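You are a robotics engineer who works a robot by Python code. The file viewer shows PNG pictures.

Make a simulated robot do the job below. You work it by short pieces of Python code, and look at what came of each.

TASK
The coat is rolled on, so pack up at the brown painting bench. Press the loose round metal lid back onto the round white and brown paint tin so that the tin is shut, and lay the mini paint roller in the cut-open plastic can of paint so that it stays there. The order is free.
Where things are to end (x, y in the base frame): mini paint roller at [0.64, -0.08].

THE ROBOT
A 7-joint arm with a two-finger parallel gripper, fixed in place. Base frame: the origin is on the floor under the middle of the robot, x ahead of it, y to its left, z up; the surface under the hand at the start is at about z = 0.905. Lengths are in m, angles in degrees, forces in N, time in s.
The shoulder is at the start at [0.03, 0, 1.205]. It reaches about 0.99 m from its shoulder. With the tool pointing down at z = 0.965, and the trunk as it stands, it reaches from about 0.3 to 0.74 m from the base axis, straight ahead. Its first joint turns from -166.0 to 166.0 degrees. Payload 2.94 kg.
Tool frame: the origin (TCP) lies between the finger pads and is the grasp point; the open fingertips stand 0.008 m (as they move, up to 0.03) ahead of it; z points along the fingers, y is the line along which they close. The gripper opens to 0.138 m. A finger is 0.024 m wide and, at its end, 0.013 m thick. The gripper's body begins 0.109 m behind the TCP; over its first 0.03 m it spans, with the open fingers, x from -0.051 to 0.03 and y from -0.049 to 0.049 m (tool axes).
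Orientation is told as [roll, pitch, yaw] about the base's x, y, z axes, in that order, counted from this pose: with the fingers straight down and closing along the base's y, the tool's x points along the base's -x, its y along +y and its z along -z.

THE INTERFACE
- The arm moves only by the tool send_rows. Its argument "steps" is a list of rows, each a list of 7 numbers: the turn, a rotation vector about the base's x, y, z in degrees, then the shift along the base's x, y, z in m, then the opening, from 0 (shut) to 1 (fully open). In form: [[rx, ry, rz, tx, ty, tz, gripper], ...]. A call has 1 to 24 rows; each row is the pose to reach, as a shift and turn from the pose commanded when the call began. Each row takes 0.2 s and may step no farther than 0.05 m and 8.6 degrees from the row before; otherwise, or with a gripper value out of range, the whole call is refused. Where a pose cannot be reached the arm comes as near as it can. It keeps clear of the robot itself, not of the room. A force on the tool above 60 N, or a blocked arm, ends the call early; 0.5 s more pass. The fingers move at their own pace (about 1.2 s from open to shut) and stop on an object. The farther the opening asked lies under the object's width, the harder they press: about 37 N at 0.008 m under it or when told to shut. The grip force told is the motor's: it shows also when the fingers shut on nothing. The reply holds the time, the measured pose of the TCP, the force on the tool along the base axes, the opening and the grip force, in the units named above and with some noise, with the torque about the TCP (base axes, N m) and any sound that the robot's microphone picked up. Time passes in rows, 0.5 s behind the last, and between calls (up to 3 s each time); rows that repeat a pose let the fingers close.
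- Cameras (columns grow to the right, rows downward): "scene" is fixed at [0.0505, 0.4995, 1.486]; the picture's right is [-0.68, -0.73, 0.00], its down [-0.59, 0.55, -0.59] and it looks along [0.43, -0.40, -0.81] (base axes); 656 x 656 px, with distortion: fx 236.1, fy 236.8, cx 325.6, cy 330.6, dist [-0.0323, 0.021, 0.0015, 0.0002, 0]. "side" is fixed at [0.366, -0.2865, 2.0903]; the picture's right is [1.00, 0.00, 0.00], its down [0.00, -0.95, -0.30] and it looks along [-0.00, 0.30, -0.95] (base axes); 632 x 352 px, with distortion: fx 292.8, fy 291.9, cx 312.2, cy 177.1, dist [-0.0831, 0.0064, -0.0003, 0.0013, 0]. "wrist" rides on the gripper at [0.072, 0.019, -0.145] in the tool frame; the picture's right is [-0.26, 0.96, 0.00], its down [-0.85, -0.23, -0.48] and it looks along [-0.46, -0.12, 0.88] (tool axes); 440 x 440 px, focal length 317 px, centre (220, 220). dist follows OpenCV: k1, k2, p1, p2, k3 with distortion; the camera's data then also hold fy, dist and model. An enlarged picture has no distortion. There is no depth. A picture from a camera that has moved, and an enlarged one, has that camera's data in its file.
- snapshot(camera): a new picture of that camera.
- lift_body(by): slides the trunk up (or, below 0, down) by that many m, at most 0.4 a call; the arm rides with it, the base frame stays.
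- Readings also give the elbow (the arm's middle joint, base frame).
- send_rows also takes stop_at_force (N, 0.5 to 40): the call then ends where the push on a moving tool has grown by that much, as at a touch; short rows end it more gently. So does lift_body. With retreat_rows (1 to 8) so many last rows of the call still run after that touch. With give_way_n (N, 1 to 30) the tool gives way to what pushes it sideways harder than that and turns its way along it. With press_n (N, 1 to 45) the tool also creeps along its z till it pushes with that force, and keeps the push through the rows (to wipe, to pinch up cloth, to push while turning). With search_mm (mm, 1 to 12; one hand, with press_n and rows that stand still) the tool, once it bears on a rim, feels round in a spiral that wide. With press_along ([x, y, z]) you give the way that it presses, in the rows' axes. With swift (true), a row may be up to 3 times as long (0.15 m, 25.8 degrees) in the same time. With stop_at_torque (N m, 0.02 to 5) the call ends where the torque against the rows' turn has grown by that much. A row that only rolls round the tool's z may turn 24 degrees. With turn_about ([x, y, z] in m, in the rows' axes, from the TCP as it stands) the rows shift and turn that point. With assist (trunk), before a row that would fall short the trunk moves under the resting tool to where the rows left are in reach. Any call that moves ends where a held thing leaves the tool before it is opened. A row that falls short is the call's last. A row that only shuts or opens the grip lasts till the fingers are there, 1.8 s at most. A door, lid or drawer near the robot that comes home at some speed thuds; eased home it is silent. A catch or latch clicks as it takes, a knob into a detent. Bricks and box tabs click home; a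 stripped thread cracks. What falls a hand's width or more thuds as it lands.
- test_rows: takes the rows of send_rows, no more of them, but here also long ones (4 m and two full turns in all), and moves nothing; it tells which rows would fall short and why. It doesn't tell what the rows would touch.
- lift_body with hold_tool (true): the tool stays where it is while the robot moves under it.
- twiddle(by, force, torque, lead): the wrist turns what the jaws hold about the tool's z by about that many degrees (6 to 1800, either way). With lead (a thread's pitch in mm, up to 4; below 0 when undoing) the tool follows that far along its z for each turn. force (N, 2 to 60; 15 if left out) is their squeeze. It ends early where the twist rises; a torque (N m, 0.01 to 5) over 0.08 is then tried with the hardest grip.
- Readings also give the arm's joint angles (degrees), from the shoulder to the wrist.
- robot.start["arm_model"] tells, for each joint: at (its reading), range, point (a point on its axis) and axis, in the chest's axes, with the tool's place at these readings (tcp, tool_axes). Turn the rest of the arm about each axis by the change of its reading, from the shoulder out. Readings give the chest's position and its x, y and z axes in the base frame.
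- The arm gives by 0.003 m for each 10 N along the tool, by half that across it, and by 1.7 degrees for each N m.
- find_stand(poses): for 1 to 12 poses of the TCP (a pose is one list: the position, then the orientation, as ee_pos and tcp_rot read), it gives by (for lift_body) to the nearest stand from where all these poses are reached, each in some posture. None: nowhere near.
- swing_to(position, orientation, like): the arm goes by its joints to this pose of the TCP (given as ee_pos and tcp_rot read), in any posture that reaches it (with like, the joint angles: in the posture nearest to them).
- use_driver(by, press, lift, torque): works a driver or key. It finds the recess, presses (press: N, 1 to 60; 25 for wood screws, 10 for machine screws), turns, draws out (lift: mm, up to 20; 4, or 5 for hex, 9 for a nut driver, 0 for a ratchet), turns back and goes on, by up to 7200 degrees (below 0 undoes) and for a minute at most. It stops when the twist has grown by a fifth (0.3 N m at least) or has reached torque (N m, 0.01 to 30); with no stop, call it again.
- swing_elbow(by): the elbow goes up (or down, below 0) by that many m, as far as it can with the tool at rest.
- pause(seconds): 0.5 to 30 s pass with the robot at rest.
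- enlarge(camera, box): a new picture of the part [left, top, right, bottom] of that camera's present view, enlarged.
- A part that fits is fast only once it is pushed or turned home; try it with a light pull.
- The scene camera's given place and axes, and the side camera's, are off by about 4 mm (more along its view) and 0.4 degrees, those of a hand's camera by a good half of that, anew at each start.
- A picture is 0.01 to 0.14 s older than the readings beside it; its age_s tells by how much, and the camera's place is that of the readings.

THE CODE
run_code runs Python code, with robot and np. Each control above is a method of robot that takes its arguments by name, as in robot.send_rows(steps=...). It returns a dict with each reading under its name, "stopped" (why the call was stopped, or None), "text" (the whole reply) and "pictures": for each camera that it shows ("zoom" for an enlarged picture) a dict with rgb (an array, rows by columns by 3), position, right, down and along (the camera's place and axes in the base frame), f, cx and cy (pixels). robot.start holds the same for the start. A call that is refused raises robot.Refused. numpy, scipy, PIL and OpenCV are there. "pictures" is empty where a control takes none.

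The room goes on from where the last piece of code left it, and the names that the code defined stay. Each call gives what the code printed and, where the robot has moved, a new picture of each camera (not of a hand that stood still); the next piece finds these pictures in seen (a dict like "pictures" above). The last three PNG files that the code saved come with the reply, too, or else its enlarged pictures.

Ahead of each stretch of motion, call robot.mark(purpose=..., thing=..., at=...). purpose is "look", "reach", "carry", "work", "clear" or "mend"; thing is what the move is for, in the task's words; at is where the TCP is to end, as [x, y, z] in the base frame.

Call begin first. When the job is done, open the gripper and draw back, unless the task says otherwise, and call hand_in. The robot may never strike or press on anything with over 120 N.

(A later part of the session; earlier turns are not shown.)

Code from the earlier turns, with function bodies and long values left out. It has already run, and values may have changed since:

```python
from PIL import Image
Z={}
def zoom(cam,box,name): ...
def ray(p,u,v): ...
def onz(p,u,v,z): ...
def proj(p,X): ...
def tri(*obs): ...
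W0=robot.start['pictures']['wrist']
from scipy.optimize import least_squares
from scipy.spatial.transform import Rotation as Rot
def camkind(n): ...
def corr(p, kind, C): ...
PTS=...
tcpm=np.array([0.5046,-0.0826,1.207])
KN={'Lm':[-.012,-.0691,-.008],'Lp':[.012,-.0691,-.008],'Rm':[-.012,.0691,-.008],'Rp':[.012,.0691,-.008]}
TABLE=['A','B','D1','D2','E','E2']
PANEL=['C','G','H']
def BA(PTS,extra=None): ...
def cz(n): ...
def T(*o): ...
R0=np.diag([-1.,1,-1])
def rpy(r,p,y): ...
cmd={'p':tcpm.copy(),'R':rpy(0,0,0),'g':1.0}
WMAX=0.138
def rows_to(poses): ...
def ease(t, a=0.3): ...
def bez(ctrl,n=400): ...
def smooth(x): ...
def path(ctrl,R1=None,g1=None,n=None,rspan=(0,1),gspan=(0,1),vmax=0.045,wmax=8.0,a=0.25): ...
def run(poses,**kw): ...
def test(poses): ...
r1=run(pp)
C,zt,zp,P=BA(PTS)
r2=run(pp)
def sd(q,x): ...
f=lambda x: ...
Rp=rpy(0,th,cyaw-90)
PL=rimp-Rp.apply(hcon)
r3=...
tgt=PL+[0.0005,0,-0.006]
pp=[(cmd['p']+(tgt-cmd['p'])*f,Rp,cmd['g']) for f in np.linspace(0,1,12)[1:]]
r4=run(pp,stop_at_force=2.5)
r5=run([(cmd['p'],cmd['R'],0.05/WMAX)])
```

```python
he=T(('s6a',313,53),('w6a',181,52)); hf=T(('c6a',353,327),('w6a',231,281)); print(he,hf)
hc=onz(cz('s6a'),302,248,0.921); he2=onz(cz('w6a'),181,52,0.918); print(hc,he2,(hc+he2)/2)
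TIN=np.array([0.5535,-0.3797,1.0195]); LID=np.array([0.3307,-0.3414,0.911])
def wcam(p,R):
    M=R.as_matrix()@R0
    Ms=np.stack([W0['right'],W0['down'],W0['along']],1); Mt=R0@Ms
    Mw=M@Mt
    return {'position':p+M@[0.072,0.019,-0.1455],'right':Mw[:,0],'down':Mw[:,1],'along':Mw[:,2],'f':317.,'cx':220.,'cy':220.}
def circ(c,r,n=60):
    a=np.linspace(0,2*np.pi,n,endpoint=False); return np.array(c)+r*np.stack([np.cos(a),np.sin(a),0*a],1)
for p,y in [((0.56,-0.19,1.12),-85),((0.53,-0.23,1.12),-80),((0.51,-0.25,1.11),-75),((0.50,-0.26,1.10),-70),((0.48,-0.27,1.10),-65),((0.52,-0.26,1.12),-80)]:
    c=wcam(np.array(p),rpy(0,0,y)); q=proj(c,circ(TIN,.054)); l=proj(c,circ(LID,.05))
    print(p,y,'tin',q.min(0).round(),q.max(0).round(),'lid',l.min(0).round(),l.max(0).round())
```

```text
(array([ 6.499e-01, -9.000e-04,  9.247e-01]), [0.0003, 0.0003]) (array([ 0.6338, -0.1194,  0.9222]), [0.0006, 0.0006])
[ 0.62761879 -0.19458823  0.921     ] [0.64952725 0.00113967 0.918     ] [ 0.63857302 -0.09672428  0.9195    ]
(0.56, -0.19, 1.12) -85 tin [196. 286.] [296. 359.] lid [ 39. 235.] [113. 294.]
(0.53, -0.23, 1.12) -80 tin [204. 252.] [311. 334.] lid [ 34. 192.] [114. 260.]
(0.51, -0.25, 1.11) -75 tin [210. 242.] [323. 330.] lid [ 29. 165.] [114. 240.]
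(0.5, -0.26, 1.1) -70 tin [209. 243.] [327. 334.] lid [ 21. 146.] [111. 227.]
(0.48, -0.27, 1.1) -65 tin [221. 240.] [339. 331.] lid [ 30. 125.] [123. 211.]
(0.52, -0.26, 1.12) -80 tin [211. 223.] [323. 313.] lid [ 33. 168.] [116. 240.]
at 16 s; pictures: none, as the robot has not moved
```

```python
V=np.array([0.52,-0.255,1.115]); Rv=rpy(0,0,-80)
pp=path([cmd['p']+[0,-0.02,0.10],[0.61,-0.14,1.13],V],Rv,0.13/WMAX,rspan=(0.15,1),gspan=(0.28,0.95),vmax=0.04)
print(len(pp))
for p,R,g in pp: print(p.round(3),round(g*WMAX,3))
t=test(pp)
if 'every row' in t['text']:
    robot.mark(purpose='clear',thing='mini paint roller',at=[round(float(x),3) for x in pp[3][0]])
    r6=run(pp)
    zoom('wrist',[195,200,340,345],'w7tin')
    zoom('wrist',[15,145,135,265],'w7lid')
    zoom('scene',[378,194,422,238],'c7tin')
```

```text
10
[ 0.64  -0.067  0.993] 0.05
[ 0.638 -0.075  1.021] 0.05
[ 0.632 -0.09   1.053] 0.05
[ 0.621 -0.111  1.081] 0.062
[ 0.606 -0.137  1.1  ] 0.076
[ 0.587 -0.166  1.112] 0.091
[ 0.566 -0.195  1.117] 0.106
[ 0.544 -0.224  1.118] 0.12
[ 0.527 -0.246  1.116] 0.13
[ 0.52  -0.255  1.115] 0.13
every row is in reach
time_s: 18.5
ee_pos: [0.5184, -0.2552, 1.1155]
tcp_rot: [-0.2, 0.2, -80.3]
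force: [0.1, -0.3, -0.7]
moment: [0.01, 0.05, -0.03]
grip_width: 0.1298
gripper_force: 0.0
joint angles: [22.9, 31.7, -6.9, 81.4, 4.1, 67.4, 49.8]
elbow: [0.2294, -0.0894, 1.491]
joints allow a turn about the tool's z of: [150.0, -260.0]
trunk travel left (down, up): [-0.425, 0.029]
chest position: [0.001, 0.0001, 1.2051]
chest axes: [[1.0, 0.0, -0.0001], [0.0, 1.0, 0.0002], [0.0001, -0.0002, 1.0]]
cmd [ 0.52  -0.255  1.115] err mm [-1.6 -0.2  0.5]
w7tin {'position': array([ 0.5276, -0.1812,  1.2625]), 'right': array([ 0.9955, -0.0945, -0.0029]), 'down': array([-0.0819, -0.878 ,  0.4716]), 'along': array([-0.0472, -0.4693, -0.8818]), 'f': 962.0, 'cx': 75.9, 'cy': 60.7, 'age_s': 0.031, 'rgb': (440, 440, 3)}
w7lid {'position': array([ 0.5276, -0.1812,  1.2625]), 'right': array([ 0.9955, -0.0945, -0.0029]), 'down': array([-0.0819, -0.878 ,  0.4716]), 'along': array([-0.0472, -0.4693, -0.8818]), 'f': 1162.5, 'cx': 751.7, 'cy': 275.0, 'age_s': 0.031, 'rgb': (440, 440, 3)}
c7tin {'position': array([0.0505, 0.4995, 1.486 ]), 'right': array([-0.684 , -0.7295,  0.    ]), 'down': array([-0.5879,  0.5512, -0.592 ]), 'along': array([ 0.4319, -0.4049, -0.8059]), 'f': 3436.5, 'cx': -766.7, 'cy': 2010.6, 'age_s': 0.062, 'rgb': (656, 656, 3)}
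at 18 s; pictures: scene, wrist, side, w7tin.png, w7lid.png, c7tin.png
```

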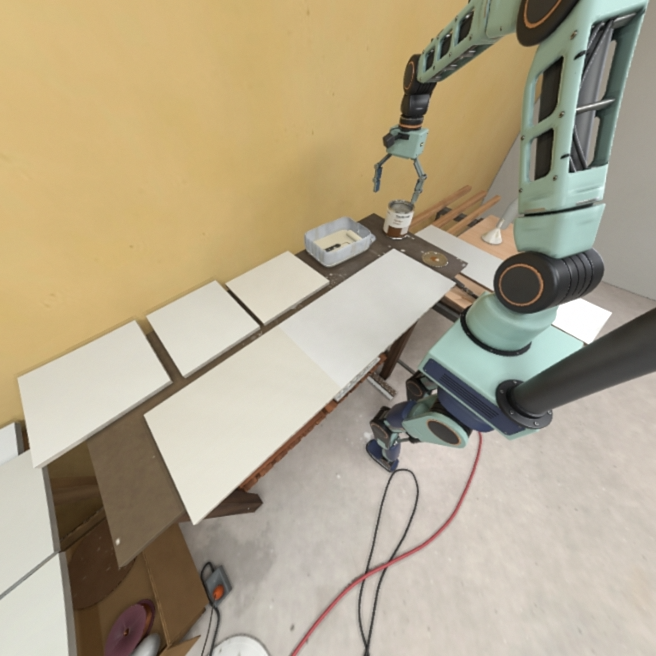

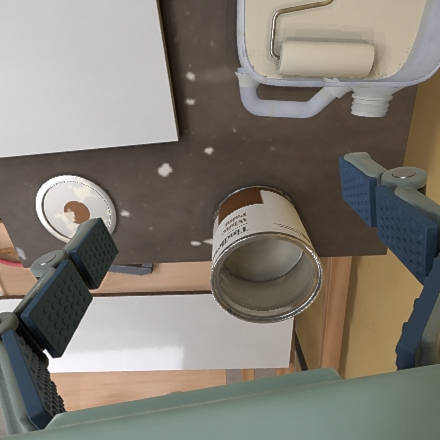

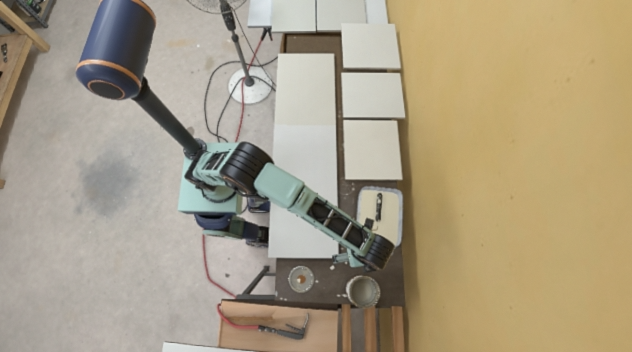

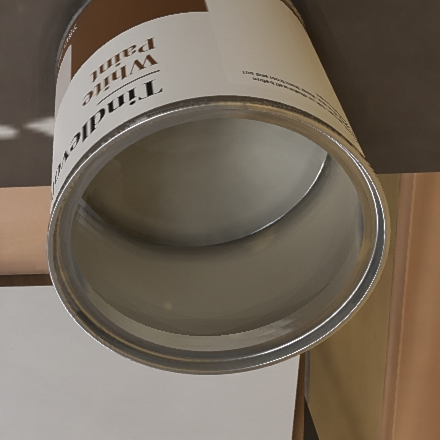

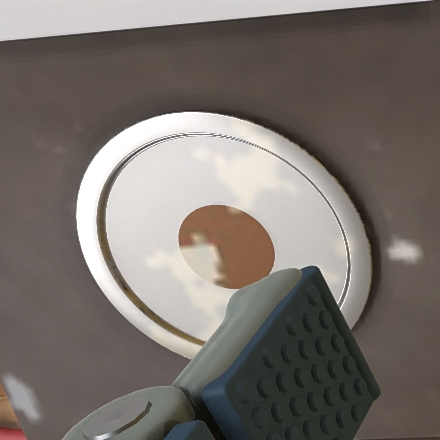

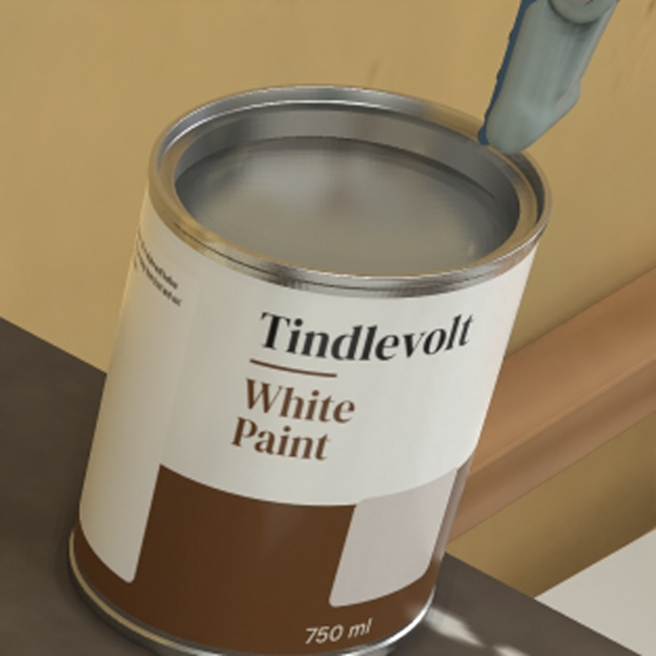

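```python
Z['W7']=seen['wrist']
zoom('wrist',[110,60,230,180],'w7sp')
zoom('side',[340,272,386,312],'s7tin')
im=Image.fromarray(Z['w7tin']['rgb']).resize((1320,1320),Image.BICUBIC); im.save('t.png')
```

```text
w7sp {'position': array([ 0.5276, -0.1812,  1.2625]), 'right': array([ 0.9955, -0.0945, -0.0029]), 'down': array([-0.0819, -0.878 ,  0.4716]), 'along': array([-0.0472, -0.4693, -0.8818]), 'f': 1162.5, 'cx': 403.3, 'cy': 586.7, 'age_s': 0.031, 'rgb': (440, 440, 3)}
s7tin {'position': array([ 0.366 , -0.2865,  2.0903]), 'right': array([1.    , 0.0025, 0.    ]), 'down': array([ 0.0024, -0.955 , -0.2966]), 'along': array([-8.000e-04,  2.966e-01, -9.550e-01]), 'f': 2418.4, 'cx': -111.4, 'cy': -793.9, 'age_s': 0.094, 'rgb': (351, 632, 3)}
at 18 s; pictures: w7sp.png, s7tin.png, t.png
```

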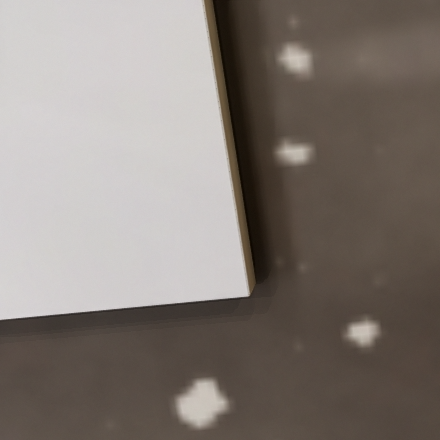

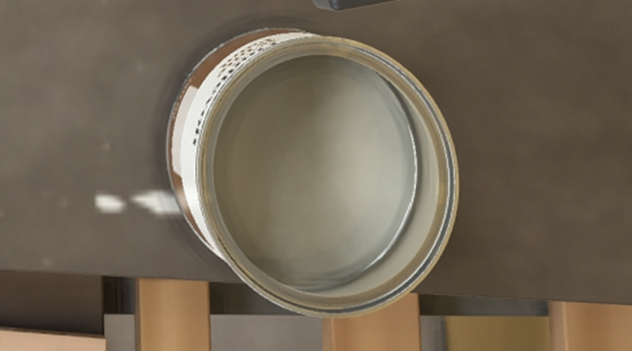

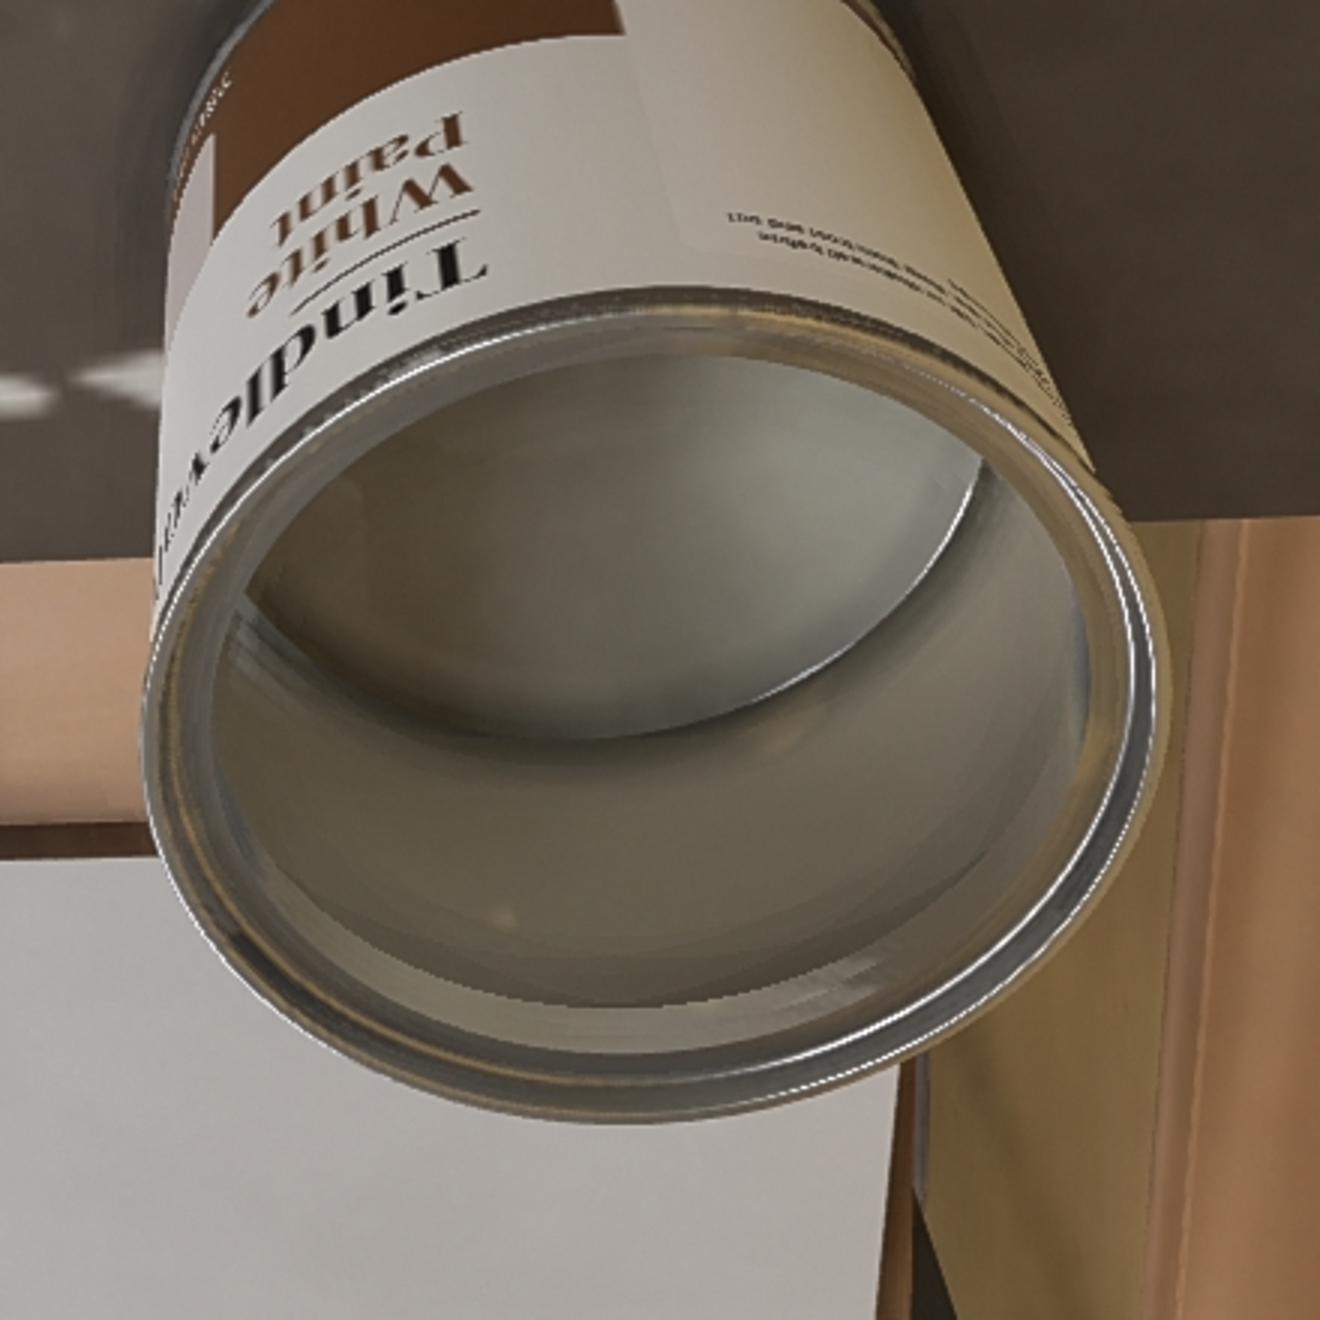

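```python
PTS['A']+=[('w7sp',201,403)];PTS['B']+=[('w7sp',362,332)];PTS['C']+=[('w7sp',249,295)]
PTS['D1']+=[('w7sp',294,153)];PTS['D2']+=[('w7sp',295,59)];PTS['lid']+=[('w7lid',226.5,246.5)]
PTS['S3']=[('s_lid',465,199),('c_lid',159,210),('w7lid',404,251)]; TABLE.append('S3')
PTS['F']+=[('w3a',)][:0]
PTS['Lm7']=[('w7lid',316,266)] if False else None; del PTS['Lm7']
def vid(a):
    if camkind(a)!='wrist': return None
    return tuple(np.round(Z[a]['position'],3))
def BA2(PTS):
    names=list(PTS); X0=[tcpm+KN[n] if n in KN else T(*PTS[n])[0] for n in names]
    kinds=['scene','side','wrist']; views=sorted({vid(a) for n in names for a,_,_ in PTS[n]}-{None}); nv=len(views)
    def unpack(x):
        return {k:x[6*i:6*i+6] for i,k in enumerate(kinds)},x[18],x[19],dict(zip(views,x[20:20+6*nv].reshape(-1,6))),dict(zip(names,x[20+6*nv:].reshape(-1,3)))
    def res(x,show=False):
        C,zt,zp,Vv,P=unpack(x); r=[]
        for k in kinds:
            s=0.6 if k=='wrist' else 1
            r+=list(C[k][:3]/np.radians(0.3*s)); r+=list(C[k][3:]/(np.array([.003,.003,.005])*s))
        for v in views: r+=list(Vv[v][:3]/np.radians(0.12))+list(Vv[v][3:]/.0007)
        cc_={}
        for n in names:
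            for a,u,v in PTS[n]:
                if a not in cc_:
                    k=camkind(a); cc_[a]=corr(Z[a],k,{k:C[k]+(Vv[vid(a)] if k=='wrist' else 0)})
                e=proj(cc_[a],P[n])[0]-[u,v]
                if show and np.abs(e).max()>1.2: print(n,a,e.round(1),end='; ')
                r+=list(e/0.8)
            if n in KN: r+=list((P[n]-tcpm-KN[n])/np.array([.0012,.0012,.0015]))
            if n in TABLE: r.append((P[n][2]-zt)/.0002)
            if n in PANEL: r.append((P[n][2]-zp)/.0005)
        r.append((zt-.905)/.003)
        return np.array(r)
    x0=np.r_[np.concatenate([C[k] for k in kinds]),zt,zp,np.zeros(6*nv),np.ravel(X0)]
    s=least_squares(res,x0,x_scale=0.001,loss='soft_l1'); res(s.x,True); print()
    o=unpack(s.x); cov=np.linalg.inv(s.jac.T@s.jac)
    print('cost',s.cost,'zt',o[1],'+-',cov[18,18]**.5,'zp',o[2])
    for k in kinds: print(k,np.degrees(o[0][k][:3]).round(2),(o[0][k][3:]*1000).round(1))
    for v in views: print(v,np.degrees(o[3][v][:3]).round(2),(o[3][v][3:]*1000).round(1))
    return o
VV={}
C,zt,zp,VV,P=BA2(PTS)
def cz(n):
    k=camkind(n); return corr(Z[n],k,{k:C[k]+(VV.get(vid(n),0) if k=='wrist' else 0)})
print(P['lid'],P['A'],P['C'])
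def fitc(obs,x0,fixz=None):
    CZ={n:cz(n) for n in obs}
    def f(x):
        z=x[2] if fixz is None else fixz
        return [np.linalg.norm(onz(CZ[n],u,v,z)[:2]-x[:2])-x[3] for n in obs for u,v in obs[n]]
    s=least_squares(f,x0,x_scale=.001,loss='soft_l1',f_scale=.0005); print(s.x.round(4),'rms mm',round(np.std(s.fun)*1000,2)); return s.x
t3=lambda L:[(u/3,v/3) for u,v in L]
TOUT={'w7tin':t3([(141,740),(160,858),(230,972),(400,1082),(630,1125),(900,1068),(1080,930),(1160,780),(1170,690),(1135,540)]),
 'c7tin':[(149,165),(175,122),(240,94),(330,85),(420,99),(530,160),(551,208)],
 's7tin':[(459,180),(440,105),(385,53),(325,36),(440,258),(390,303),(330,317),(270,302),(225,260)]}
TIN_in={'w7tin':t3([(213,720),(247,590),(330,470),(500,378),(690,353),(850,388),(983,460),(1070,580),(1087,700),(1050,840),(900,990),(630,1054),(400,1010),(280,905)]),
 'c7tin':[(175,180),(200,220),(260,248),(340,264),(420,266),(490,252),(520,215),(490,165),(420,128),(330,111),(250,115),(195,140)],
 's7tin':[(213,175),(235,105),(275,66),(325,55),(380,72),(420,118),(437,180),(420,240),(380,282),(325,297),(265,280),(228,235)]}
xo=fitc(TOUT,[.553,-.38,1.019,.054]); xi=fitc(TIN_in,[.553,-.38,1.017,.045])
for n in TOUT: fitc({n:TOUT[n]},xo,fixz=xo[2])
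LOUT={'w7lid':[(76,212),(95,150),(140,121),(195,112),(260,126),(320,164),(360,215),(372,265),(95,280),(140,332)],
 'c_lid':[(147,285),(175,232),(230,207),(300,199),(400,217),(480,262),(532,345),(500,403),(400,432),(300,422),(200,372)],
 's_lid':[(182,178),(210,92),(310,41),(405,84),(440,178),(405,270),(310,315),(215,270)]}
xl=fitc(LOUT,[.33,-.341,.911,.049])
```

```text
B s_can [-0.3 -1.4]; C c_tin [-1.2 -0.1]; b1 s_rol [ 0.9 -3.1]; 
cost 26.602359310469048 zt 0.9044761425316484 +- 0.0010917405244463313 zp 0.9192124628650028
scene [-0.13 -0.08 -0.17] [-5.  -4.4  6. ]
side [-0.4   0.22 -0.13] [ 1.   0.2 -0.1]
wrist [ 0.   -0.01  0.06] [ 0.  -2.7  0.2]
(np.float64(0.261), np.float64(0.57), np.float64(1.176)) [ 0.04 -0.03  0.02] [-0.2 -0.1  0.2]
(np.float64(0.433), np.float64(-0.063), np.float64(1.354)) [0.03 0.04 0.05] [ 0.1 -0.5  0.2]
(np.float64(0.528), np.float64(-0.181), np.float64(1.262)) [-0.07 -0.01 -0.04] [ 0.1  0.3 -0.5]
[ 0.33042555 -0.34089354  0.90649233] [ 0.45017842 -0.29674075  0.90448259] [ 0.47331443 -0.26040458  0.91916798]
[ 0.553  -0.3794  1.0206  0.0543] rms mm 0.61
[ 0.5527 -0.3791  1.0181  0.0464] rms mm 1.4
[ 0.5532 -0.3803  1.0146  0.0543] rms mm 0.24
[ 0.5529 -0.3795  2.2429  0.0538] rms mm 0.48
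[ 0.5529 -0.379  -0.2018  0.0543] rms mm 0.42
[ 0.3303 -0.3411  0.9074  0.0497] rms mm 0.39
at 18 s; pictures: none, as the robot has not moved
```

```python
TIN=np.array([0.553,-0.3795,1.0206]); LID=np.array([0.3303,-0.3411,0.9074])
preL=np.array([LID[0],LID[1],0.972])
pp=path([[0.43,-0.31,1.11],[LID[0]+0.005,LID[1],1.07],preL],Rv,0.115/WMAX,gspan=(0.2,0.8),vmax=0.04)
print(len(pp)); t=test(pp)
if 'every row' in t['text']:
    robot.mark(purpose='reach',thing='round metal lid',at=[0.330,-0.341,0.928])
    r7=run(pp)
    zoom('wrist',[90,30,350,290],'w8lid')
    zoom('scene',[408,228,462,282],'c8lid')
    zoom('wrist',[300,110,420,230],'w8R')
```

```text
9
every row is in reach
time_s: 20.9
ee_pos: [0.3319, -0.3382, 0.9726]
tcp_rot: [0.1, 0.4, -80.0]
force: [0.2, 0.1, -0.5]
moment: [0.01, 0.02, 0.01]
grip_width: 0.115
gripper_force: 0.0
joint angles: [40.5, 30.7, -9.8, 111.4, 8.3, 38.9, 24.6]
elbow: [0.1885, -0.1403, 1.4985]
joints allow a turn about the tool's z of: [190.0, -250.0]
trunk travel left (down, up): [-0.425, 0.029]
chest position: [0.001, 0.0004, 1.2051]
chest axes: [[1.0, 0.0, 0.0], [0.0, 1.0, -0.0001], [0.0, 0.0001, 1.0]]
cmd [ 0.3303 -0.3411  0.972 ] err mm [1.6 2.9 0.6]
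w8lid {'position': array([ 0.3398, -0.2657,  1.1193]), 'right': array([ 0.996 , -0.0897, -0.0011]), 'down': array([-0.0787, -0.8791,  0.4701]), 'along': array([-0.0431, -0.4681, -0.8826]), 'f': 536.5, 'cx': 220.0, 'cy': 321.5, 'age_s': 0.041, 'rgb': (440, 440, 3)}
c8lid {'position': array([0.0505, 0.4995, 1.486 ]), 'right': array([-0.684 , -0.7295,  0.    ]), 'down': array([-0.5879,  0.5512, -0.592 ]), 'along': array([ 0.4319, -0.4049, -0.8059]), 'f': 2798.5, 'cx': -981.5, 'cy': 1232.1, 'age_s': 0.039, 'rgb': (656, 656, 3)}
w8R {'position': array([ 0.3398, -0.2657,  1.1193]), 'right': array([ 0.996 , -0.0897, -0.0011]), 'down': array([-0.0787, -0.8791,  0.4701]), 'along': array([-0.0431, -0.4681, -0.8826]), 'f': 1162.5, 'cx': -293.3, 'cy': 403.3, 'age_s': 0.041, 'rgb': (440, 440, 3)}
at 21 s; pictures: scene, wrist, side, w8lid.png, c8lid.png, w8R.png
```

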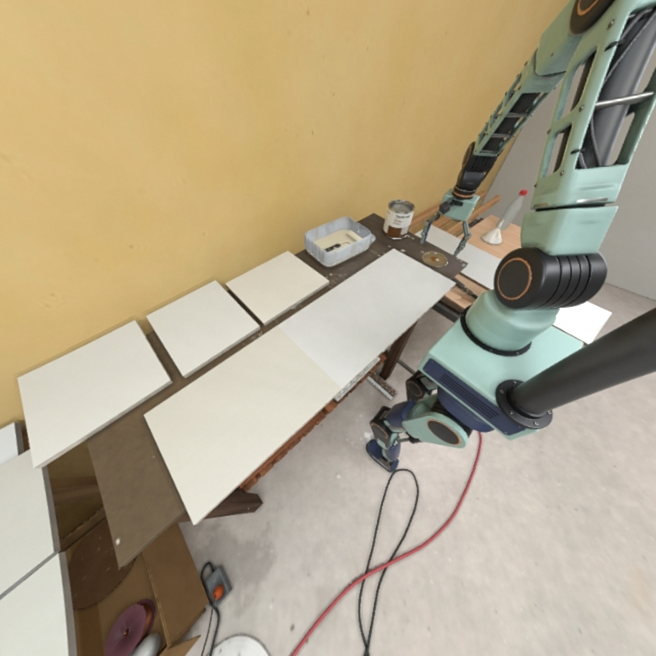

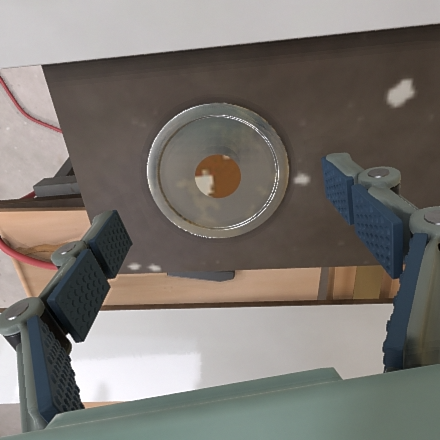

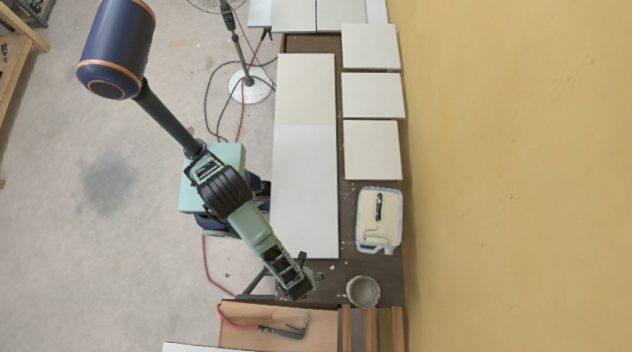

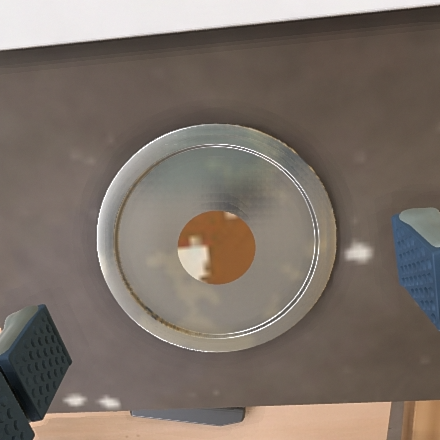

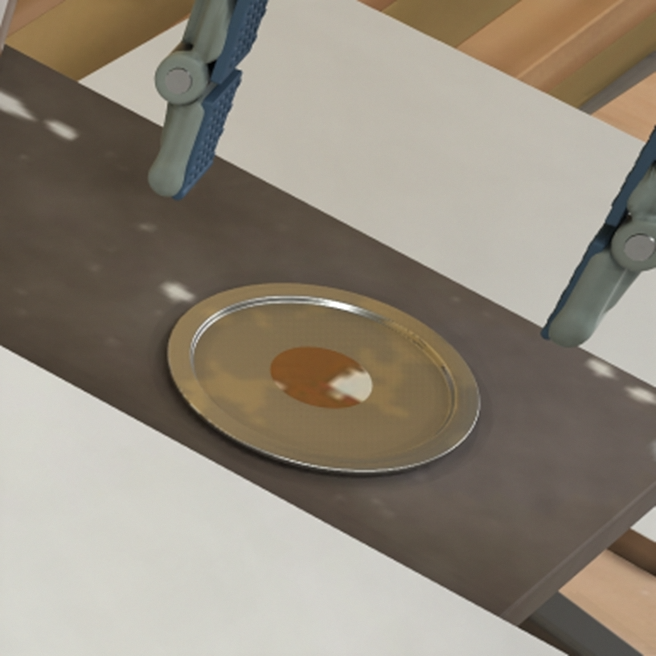

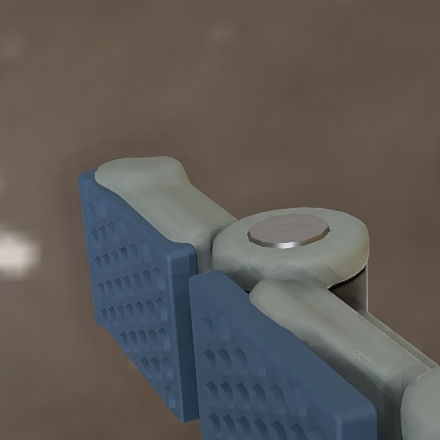

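```python
Z['W8']=seen['wrist']
for n,r in [('W0',robot.start),('W1',r1),('w2a',r2),('w3a',r3),('w4a',r4),('w5a',r5),('W7',r6),('w8lid',r7),('W8',r7)]:
    M=rpy(*r['tcp_rot']).as_matrix()@R0; p=Z[n]
    Mc=np.stack([p['right'],p['down'],p['along']],1)
    Ms=R0@np.stack([W0['right'],W0['down'],W0['along']],1)
    print(n,(M.T@(p['position']-r['ee_pos'])*1000).round(1),np.degrees(Rot.from_matrix(M.T@Mc@Ms.T).as_rotvec()).round(2))
PTS['lid']+=[('w8lid',216.5,247.5)];PTS['S3']+=[('w8lid',358,252)];PTS['A']+=[('W8',400.5,93)]
PTS['S4']=[('s_tin',91,250),('c_tin',572,481),('c8lid',600,369),('w8lid',109,402)];TABLE.append('S4')
PTS['S5']=[('s_tin',71,246),('c_tin',595,495),('c8lid',640,396),('w8lid',74,400)];TABLE.append('S5')
C,zt,zp,VV,P=BA2(PTS)
print(P['lid'])
LOUT['w8lid']=[(96,240),(110,183),(150,141),(215,124),(280,141),(322,183),(337,238),(322,292),(280,334),(215,352),(150,335),(110,293)]
xl=fitc(LOUT,[.33,-.341,.911,.049])
xo=fitc(TOUT,[.553,-.38,1.019,.054])
# finger pad tip corners, in tool axes, from the hand camera
Ms=np.stack([W0['right'],W0['down'],W0['along']],1)
def toolray(n,u,v):
    k='wrist'; p=dict(Z[n]); Mt=R0@Ms
    p['right'],p['down'],p['along']=Mt.T; p['position']=CAMT
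    return ray(corr(p,k,C),u,v)
CAMT=np.array([0.072,0.019,-0.1455])
def ony(n,u,v,y):
    o,d=toolray(n,u,v); return (o+d*(y-o[1])/d[1]).round(4)
def onx(n,u,v,x):
    o,d=toolray(n,u,v); return (o+d*(x-o[0])/d[0]).round(4)
for n,w,pts in [('w_tin',-.1382,[(267,242),(324,342)]),('w_pan',.1382,[(288,259),(293,351)]),('w7lid',-.1298,[(316,266),(381,398)]),('w8lid',-.115,[(44,304),(72,362)]),('w8R',.115,[(80,174),(96,321)]),('w1b',-.0557,[(71,121),(102,204)]),('w1b',.0557,[(301,61),(319,152)])]:
    print(n,w,[ony(n,u,v,w/2) for u,v in pts])
print(T(('w8R',80,174),('c8lid',180,199)), T(('w8lid',44,304),('c8lid',542,335)))
```

```text
W0 [  70.9   20.  -146.9] [-0.  0. -0.]
W1 [  71.7   19.4 -145.2] [-0.09 -0.04 -0.01]
w2a [  72.3   20.5 -143.8] [0.01 0.02 0.08]
w3a [  71.7   19.7 -145.6] [-0.    0.12 -0.08]
w4a [  73.4   18.3 -147.1] [-0.08 -0.15 -0.19]
w5a [  72.2   19.  -147.1] [-0.15  0.03  0.07]
W7 [  71.9   21.  -146.8] [-0.18  0.11 -0.06]
w8lid [  71.    20.6 -146.2] [-0.01 -0.03 -0.03]
W8 [  71.    20.6 -146.2] [-0.01 -0.03 -0.03]
B s_can [-0.3 -1.3]; lid c_lid [-1.3 -0. ]; b1 s_rol [ 0.9 -3.1]; S5 c8lid [ 1.5 -0.1]; 
cost 30.621050371895016 zt 0.9047275604816292 +- 0.0010039613047421372 zp 0.9194393199773824
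scene [-0.13 -0.1  -0.2 ] [-4.7 -4.5  6. ]
side [-0.37  0.22 -0.16] [1.  0.7 0.7]
wrist [0.05 0.02 0.07] [-0.3 -2.5  0.4]
(np.float64(0.261), np.float64(0.57), np.float64(1.176)) [ 0.03 -0.03  0.01] [-0.2 -0.   0.2]
(np.float64(0.34), np.float64(-0.266), np.float64(1.119)) [0.04 0.01 0.03] [-0.2 -0.1  0.2]
(np.float64(0.433), np.float64(-0.063), np.float64(1.354)) [0.02 0.04 0.03] [ 0.2 -0.5  0.1]
(np.float64(0.528), np.float64(-0.181), np.float64(1.262)) [-0.07 -0.01 -0.04] [ 0.1  0.3 -0.6]
[ 0.3307229  -0.34057394  0.90675474]
[ 0.3306 -0.3409  0.9076  0.0496] rms mm 0.38
[ 0.5529 -0.379   1.0208  0.0542] rms mm 0.59
w_tin -0.1382 [array([ 0.0131, -0.0691,  0.005 ]), array([-0.0108, -0.0691,  0.0062])]
w_pan 0.1382 [array([0.0113, 0.0691, 0.0083]), array([-0.0129,  0.0691,  0.0099])]
w7lid -0.1298 [array([ 0.0127, -0.0649,  0.0092]), array([-0.0115, -0.0649,  0.0086])]
w8lid -0.115 [array([ 0.0131, -0.0575,  0.0142]), array([-0.0105, -0.0575,  0.0144])]
w8R 0.115 [array([0.0116, 0.0575, 0.0178]), array([-0.0129,  0.0575,  0.0191])]
w1b -0.0557 [array([ 0.0129, -0.0278,  0.0249]), array([-0.0101, -0.0278,  0.0246])]
w1b 0.0557 [array([0.0093, 0.0278, 0.0356]), array([-0.02  ,  0.0278,  0.0443])]
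(array([ 0.3882, -0.3173,  0.9555]), [0.0, 0.0]) (array([ 0.2732, -0.3375,  0.9555]), [0.0002, 0.0002])
at 21 s; pictures: none, as the robot has not moved
```

```python
CAMT=np.array([0.0719,0.0195,-0.1458])
Ms0=R0@np.stack([W0['right'],W0['down'],W0['along']],1)
def tcp_of(p):
    Mc=np.stack([p['right'],p['down'],p['along']],1); Rt=Rot.from_matrix(Mc@Ms0.T)
    return p['position']-Rt.apply(CAMT), Rot.from_matrix(Rt.as_matrix()@R0)
for n,r in [('W0',robot.start),('W1',r1),('w2a',r2),('w3a',r3),('w4a',r4),('w5a',r5),('W7',r6),('W8',r7)]:
    p,R=tcp_of(Z[n]); print(n,p.round(4),R.as_euler('xyz',degrees=True).round(2),r['ee_pos'],r['tcp_rot'])
def dtip(w): return 0.03-0.08*(1-np.sqrt(1-((w/2-0.0135)/0.08)**2))
print([ (w,round(dtip(w),4)) for w in (0.138,0.115,0.108,0.099,0.097,0.056,0.0)])
for i in range(3):
    s=robot.snapshot(camera='wrist')['pictures']['wrist']; p,R=tcp_of(s); print(p.round(4),R.as_euler('xyz',degrees=True).round(2))
```

```text
W0 [ 0.5047 -0.0829  1.2077] [0. 0. 0.] [0.5037, -0.0834, 1.2066] [0.0, 0.0, 0.0]
W1 [0.2606 0.496  1.0303] [ 9.000e-02  6.000e-02 -7.519e+01] [0.2604, 0.4963, 1.0309] [0.0, 0.1, -75.2]
w2a [0.262  0.4962 0.951 ] [-1.100e-01  2.000e-02 -7.528e+01] [0.2613, 0.4955, 0.953] [-0.1, 0.0, -75.2]
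w3a [ 0.6394 -0.064   1.0301] [  0.24  24.02 -95.81] [0.639, -0.0642, 1.0304] [0.2, 23.9, -95.9]
w4a [ 0.639  -0.0642  0.9841] [  0.27  23.64 -95.7 ] [0.6398, -0.0647, 0.9824] [0.1, 23.8, -95.9]
w5a [ 0.6398 -0.0649  0.9836] [ -0.19  24.03 -96.08] [0.64, -0.0648, 0.9823] [-0.3, 24.0, -96.0]
W7 [ 0.5204 -0.2546  1.1163] [-2.000e-02  3.100e-01 -8.024e+01] [0.5184, -0.2552, 1.1155] [-0.2, 0.2, -80.3]
W8 [ 0.3332 -0.3389  0.973 ] [  0.11   0.37 -79.97] [0.3319, -0.3382, 0.9726] [0.1, 0.4, -80.0]
[(0.138, np.float64(0.0076)), (0.115, np.float64(0.0168)), (0.108, np.float64(0.019)), (0.099, np.float64(0.0214)), (0.097, np.float64(0.0219)), (0.056, np.float64(0.0287)), (0.0, np.float64(0.0289))]
[ 0.3332 -0.3389  0.973 ] [  0.11   0.37 -79.97]
[ 0.3332 -0.3389  0.973 ] [  0.11   0.37 -79.97]
[ 0.3332 -0.3389  0.973 ] [  0.11   0.37 -79.97]
at 21 s; pictures: none, as the robot has not moved
```

```python
off=cmd['p']-np.array([0.333,-0.339,0.973])   # commanded minus true
Lc=np.array([0.3306,-0.3409,0])
p0=cmd['p'].copy()
zs=[0.968,0.963,0.958,0.953,0.948,0.943,0.938,0.933,0.929,0.9265,0.9245,0.923,0.9215,0.920]
pp=[]
for i,z in enumerate(zs):
    f=min(1,(i+1)/6); q=p0*(1-f)+(Lc+off*0.8)*f; q[2]=z+off[2]
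    pp.append((q,Rv,(0.115-0.006*f)/WMAX))
r8=run(pp,stop_at_force=2.5)
zoom('wrist',[60,40,380,360],'w9lid')
zoom('scene',[408,228,462,282],'c9lid')
print(tcp_of(Z['w9lid'])[0].round(4),tcp_of(Z['w9lid'])[1].as_euler('xyz',degrees=True).round(2))
```

```text
time_s: 24.0
ee_pos: [0.3282, -0.3432, 0.9249]
tcp_rot: [0.0, 0.4, -80.0]
force: [0.1, 0.5, 0.2]
moment: [0.0, 0.0, -0.01]
grip_width: 0.1096
gripper_force: 0.4
joint angles: [42.9, 36.4, -7.5, 111.6, 8.6, 32.9, 23.8]
elbow: [0.2011, -0.1674, 1.4751]
joints allow a turn about the tool's z of: [190.0, -250.0]
trunk travel left (down, up): [-0.425, 0.029]
chest position: [0.001, 0.0003, 1.2046]
chest axes: [[1.0, 0.0, 0.0], [0.0, 1.0, 0.0], [0.0, 0.0, 1.0]]
stopped in row 13: the force on the tool changed by as much as was asked; the commanded pose now lies on the row's line, as far along as the tool got
cmd [ 0.3282 -0.3432  0.9249] err mm [0. 0. 0.]
w9lid {'position': array([ 0.3352, -0.269 ,  1.072 ]), 'right': array([ 0.9959, -0.0906, -0.0018]), 'down': array([-0.0791, -0.8786,  0.471 ]), 'along': array([-0.0442, -0.4689, -0.8821]), 'f': 435.9, 'cx': 220.0, 'cy': 247.5, 'age_s': 0.022, 'rgb': (440, 440, 3)}
c9lid {'position': array([0.0505, 0.4995, 1.486 ]), 'right': array([-0.684 , -0.7295,  0.    ]), 'down': array([-0.5879,  0.5512, -0.592 ]), 'along': array([ 0.4319, -0.4049, -0.8059]), 'f': 2798.5, 'cx': -981.5, 'cy': 1232.1, 'age_s': 0.053, 'rgb': (656, 656, 3)}
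[ 0.3284 -0.3423  0.9258] [ 5.000e-02  3.300e-01 -8.002e+01]
at 24 s; pictures: scene, wrist, side, w9lid.png, c9lid.png
```

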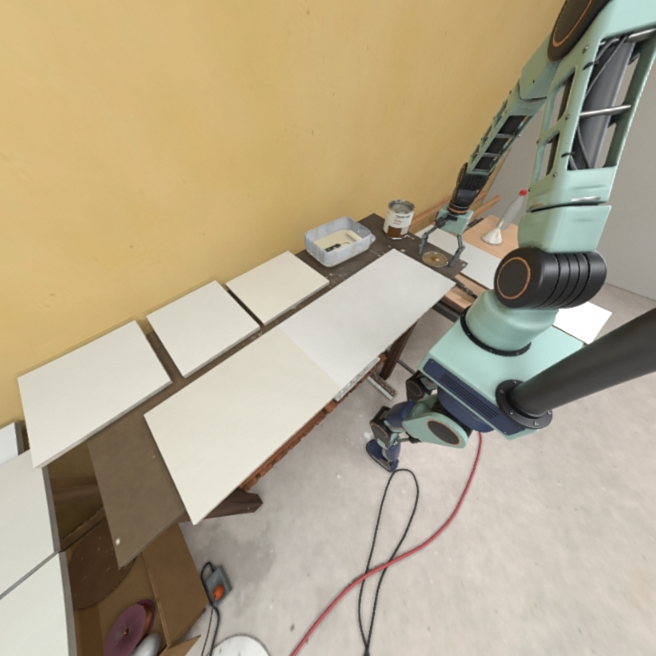

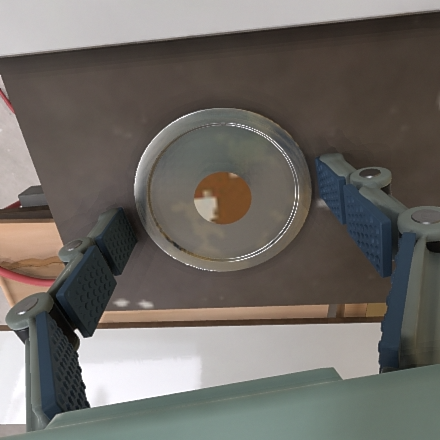

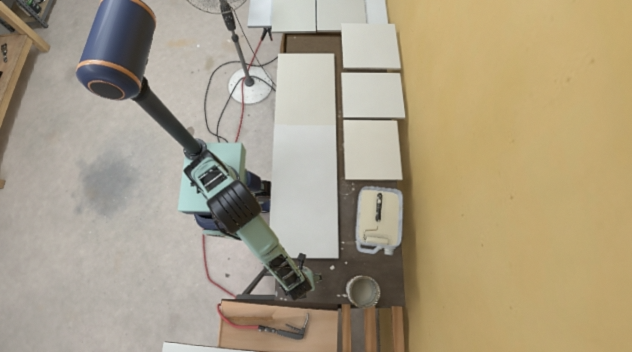

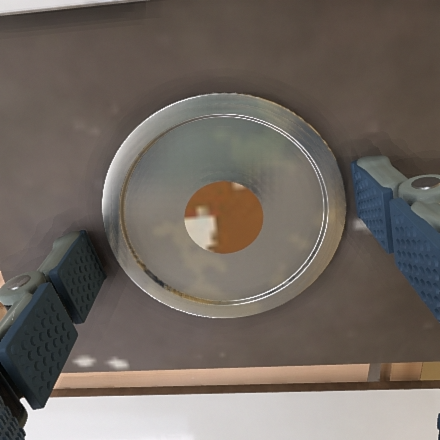

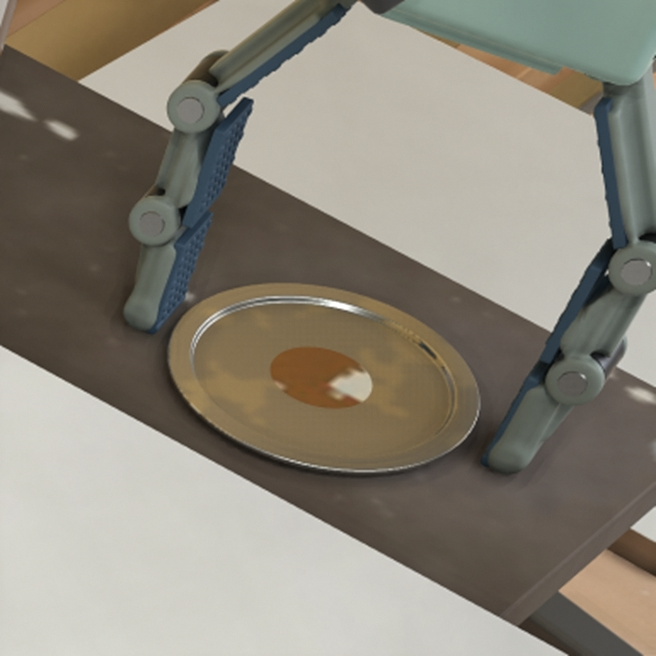

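```python
PTS['lid']+=[('w9lid',223.5,217)];PTS['S4']+=[('w9lid',118,363)];PTS['S5']+=[('w9lid',84,360)]
C,zt,zp,VV,P=BA2(PTS)
print(P['lid'])
print(T(('w9lid',353,161),('c9lid',153,334)), T(('w9lid',85,231),('c9lid',483,461)))
LOUT['w9lid']=[(102,208),(117,153),(158,111),(222,93),(287,109),(330,150),(346,203),(331,258),(288,300),(224,318),(160,302),(118,261)]
xl=fitc(LOUT,[.33,-.341,.911,.049])
Image.fromarray(Z['c9lid']['rgb'][260:500,100:560]).resize((1380,720),Image.BICUBIC).save('t.png')
```

```text
B s_can [-0.3 -1.3]; lid c_lid [-1.4  0.1]; b1 s_rol [ 0.9 -3.1]; S5 c8lid [ 1.5 -0.1]; 
cost 31.908937724477614 zt 0.9049235088272991 +- 0.0009869611549820473 zp 0.919612286031387
scene [-0.13 -0.07 -0.18] [-5.1 -4.5  6.1]
side [-0.37  0.21 -0.13] [1.  0.5 1. ]
wrist [0.09 0.02 0.08] [-0.2 -2.4  0.4]
(np.float64(0.261), np.float64(0.57), np.float64(1.176)) [ 0.02 -0.03  0.01] [-0.1 -0.   0.1]
(np.float64(0.335), np.float64(-0.269), np.float64(1.072)) [0.01 0.06 0.01] [0.5 0.1 0.4]
(np.float64(0.34), np.float64(-0.266), np.float64(1.119)) [ 0.05 -0.02  0.02] [-0.5 -0.2 -0. ]
(np.float64(0.433), np.float64(-0.063), np.float64(1.354)) [0.01 0.05 0.03] [ 0.1 -0.5  0.1]
(np.float64(0.528), np.float64(-0.181), np.float64(1.262)) [-0.07 -0.05 -0.05] [-0.1  0.3 -0.7]
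[ 0.33047661 -0.34015386  0.90696902]
(array([ 0.3822, -0.3216,  0.9057]), [0.0002, 0.0002]) (array([ 0.2722, -0.3413,  0.9065]), [0.0002, 0.0002])
[ 0.3304 -0.3407  0.9077  0.0496] rms mm 0.39
at 24 s; pictures: t.png
```

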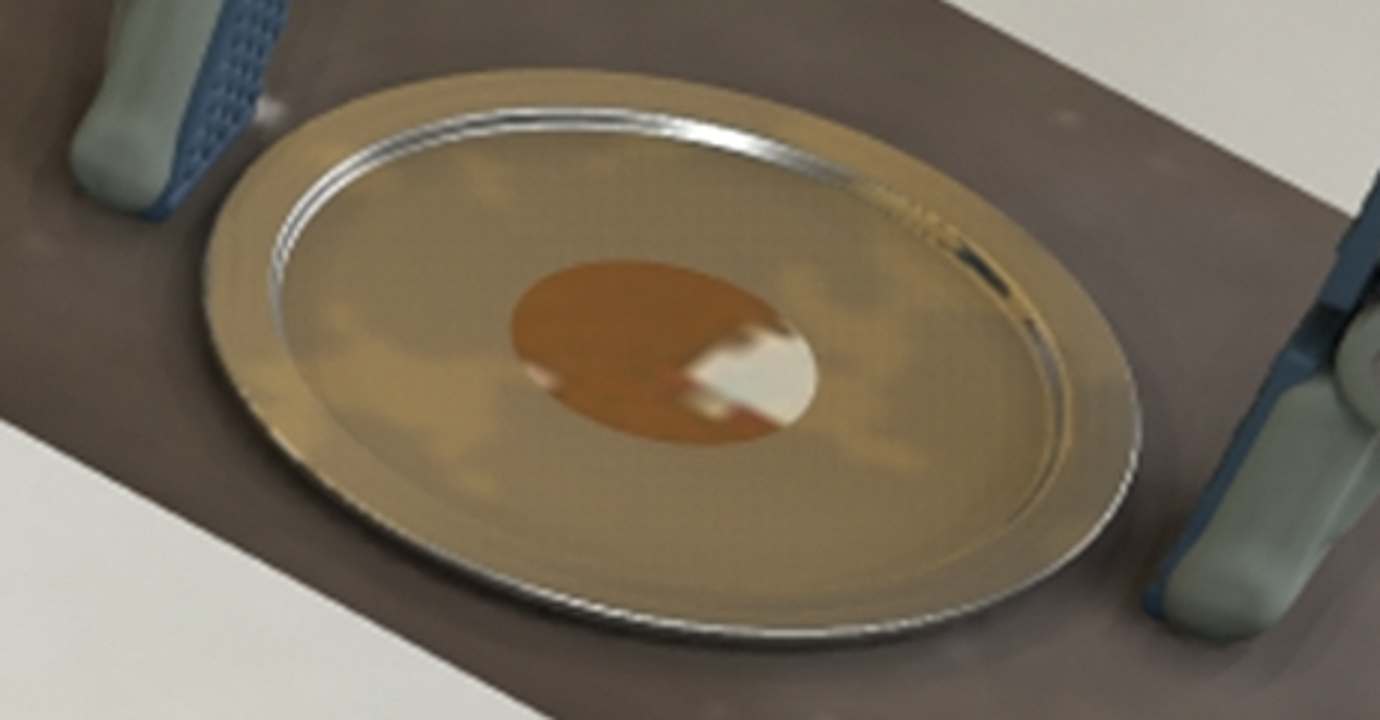

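```python
cmd['p']=np.array([0.3284,-0.3424,0.9252]); cmd['R']=Rv
q=cmd['p']+[0.002,0.0016,0.0024]
r9=run([(q,Rv,0.1096/WMAX),(q,Rv,0.0935/WMAX)])
zoom('wrist',[60,40,380,360],'w10lid')
zoom('scene',[408,228,462,282],'c10lid')
print(tcp_of(Z['w10lid'])[0].round(4),tcp_of(Z['w10lid'])[1].as_euler('xyz',degrees=True).round(2))
```

```text
time_s: 24.9
ee_pos: [0.3301, -0.3404, 0.9274]
tcp_rot: [0.0, 0.4, -80.0]
force: [0.8, 0.2, -0.5]
moment: [-0.01, -0.04, 0.01]
grip_width: 0.1035
gripper_force: 31.0
joint angles: [42.6, 36.1, -7.5, 111.6, 8.5, 33.2, 24.1]
elbow: [0.2026, -0.165, 1.4766]
joints allow a turn about the tool's z of: [190.0, -250.0]
trunk travel left (down, up): [-0.425, 0.029]
chest position: [0.001, 0.0003, 1.2046]
chest axes: [[1.0, 0.0, 0.0], [0.0, 1.0, 0.0], [0.0, 0.0, 1.0]]
cmd [ 0.3304 -0.3408  0.9276] err mm [-0.3  0.4 -0.2]
w10lid {'position': array([ 0.338 , -0.2669,  1.0742]), 'right': array([ 9.958e-01, -9.110e-02, -8.000e-04]), 'down': array([-0.08  , -0.8782,  0.4716]), 'along': array([-0.0437, -0.4696, -0.8818]), 'f': 435.9, 'cx': 220.0, 'cy': 247.5, 'age_s': 0.03, 'rgb': (440, 440, 3)}
c10lid {'position': array([0.0505, 0.4995, 1.486 ]), 'right': array([-0.684 , -0.7295,  0.    ]), 'down': array([-0.5879,  0.5512, -0.592 ]), 'along': array([ 0.4319, -0.4049, -0.8059]), 'f': 2798.5, 'cx': -981.5, 'cy': 1232.1, 'age_s': 0.094, 'rgb': (656, 656, 3)}
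[ 0.3313 -0.3404  0.928 ] [  0.1    0.28 -80.05]
at 25 s; pictures: scene, wrist, side, w10lid.png, c10lid.png
```

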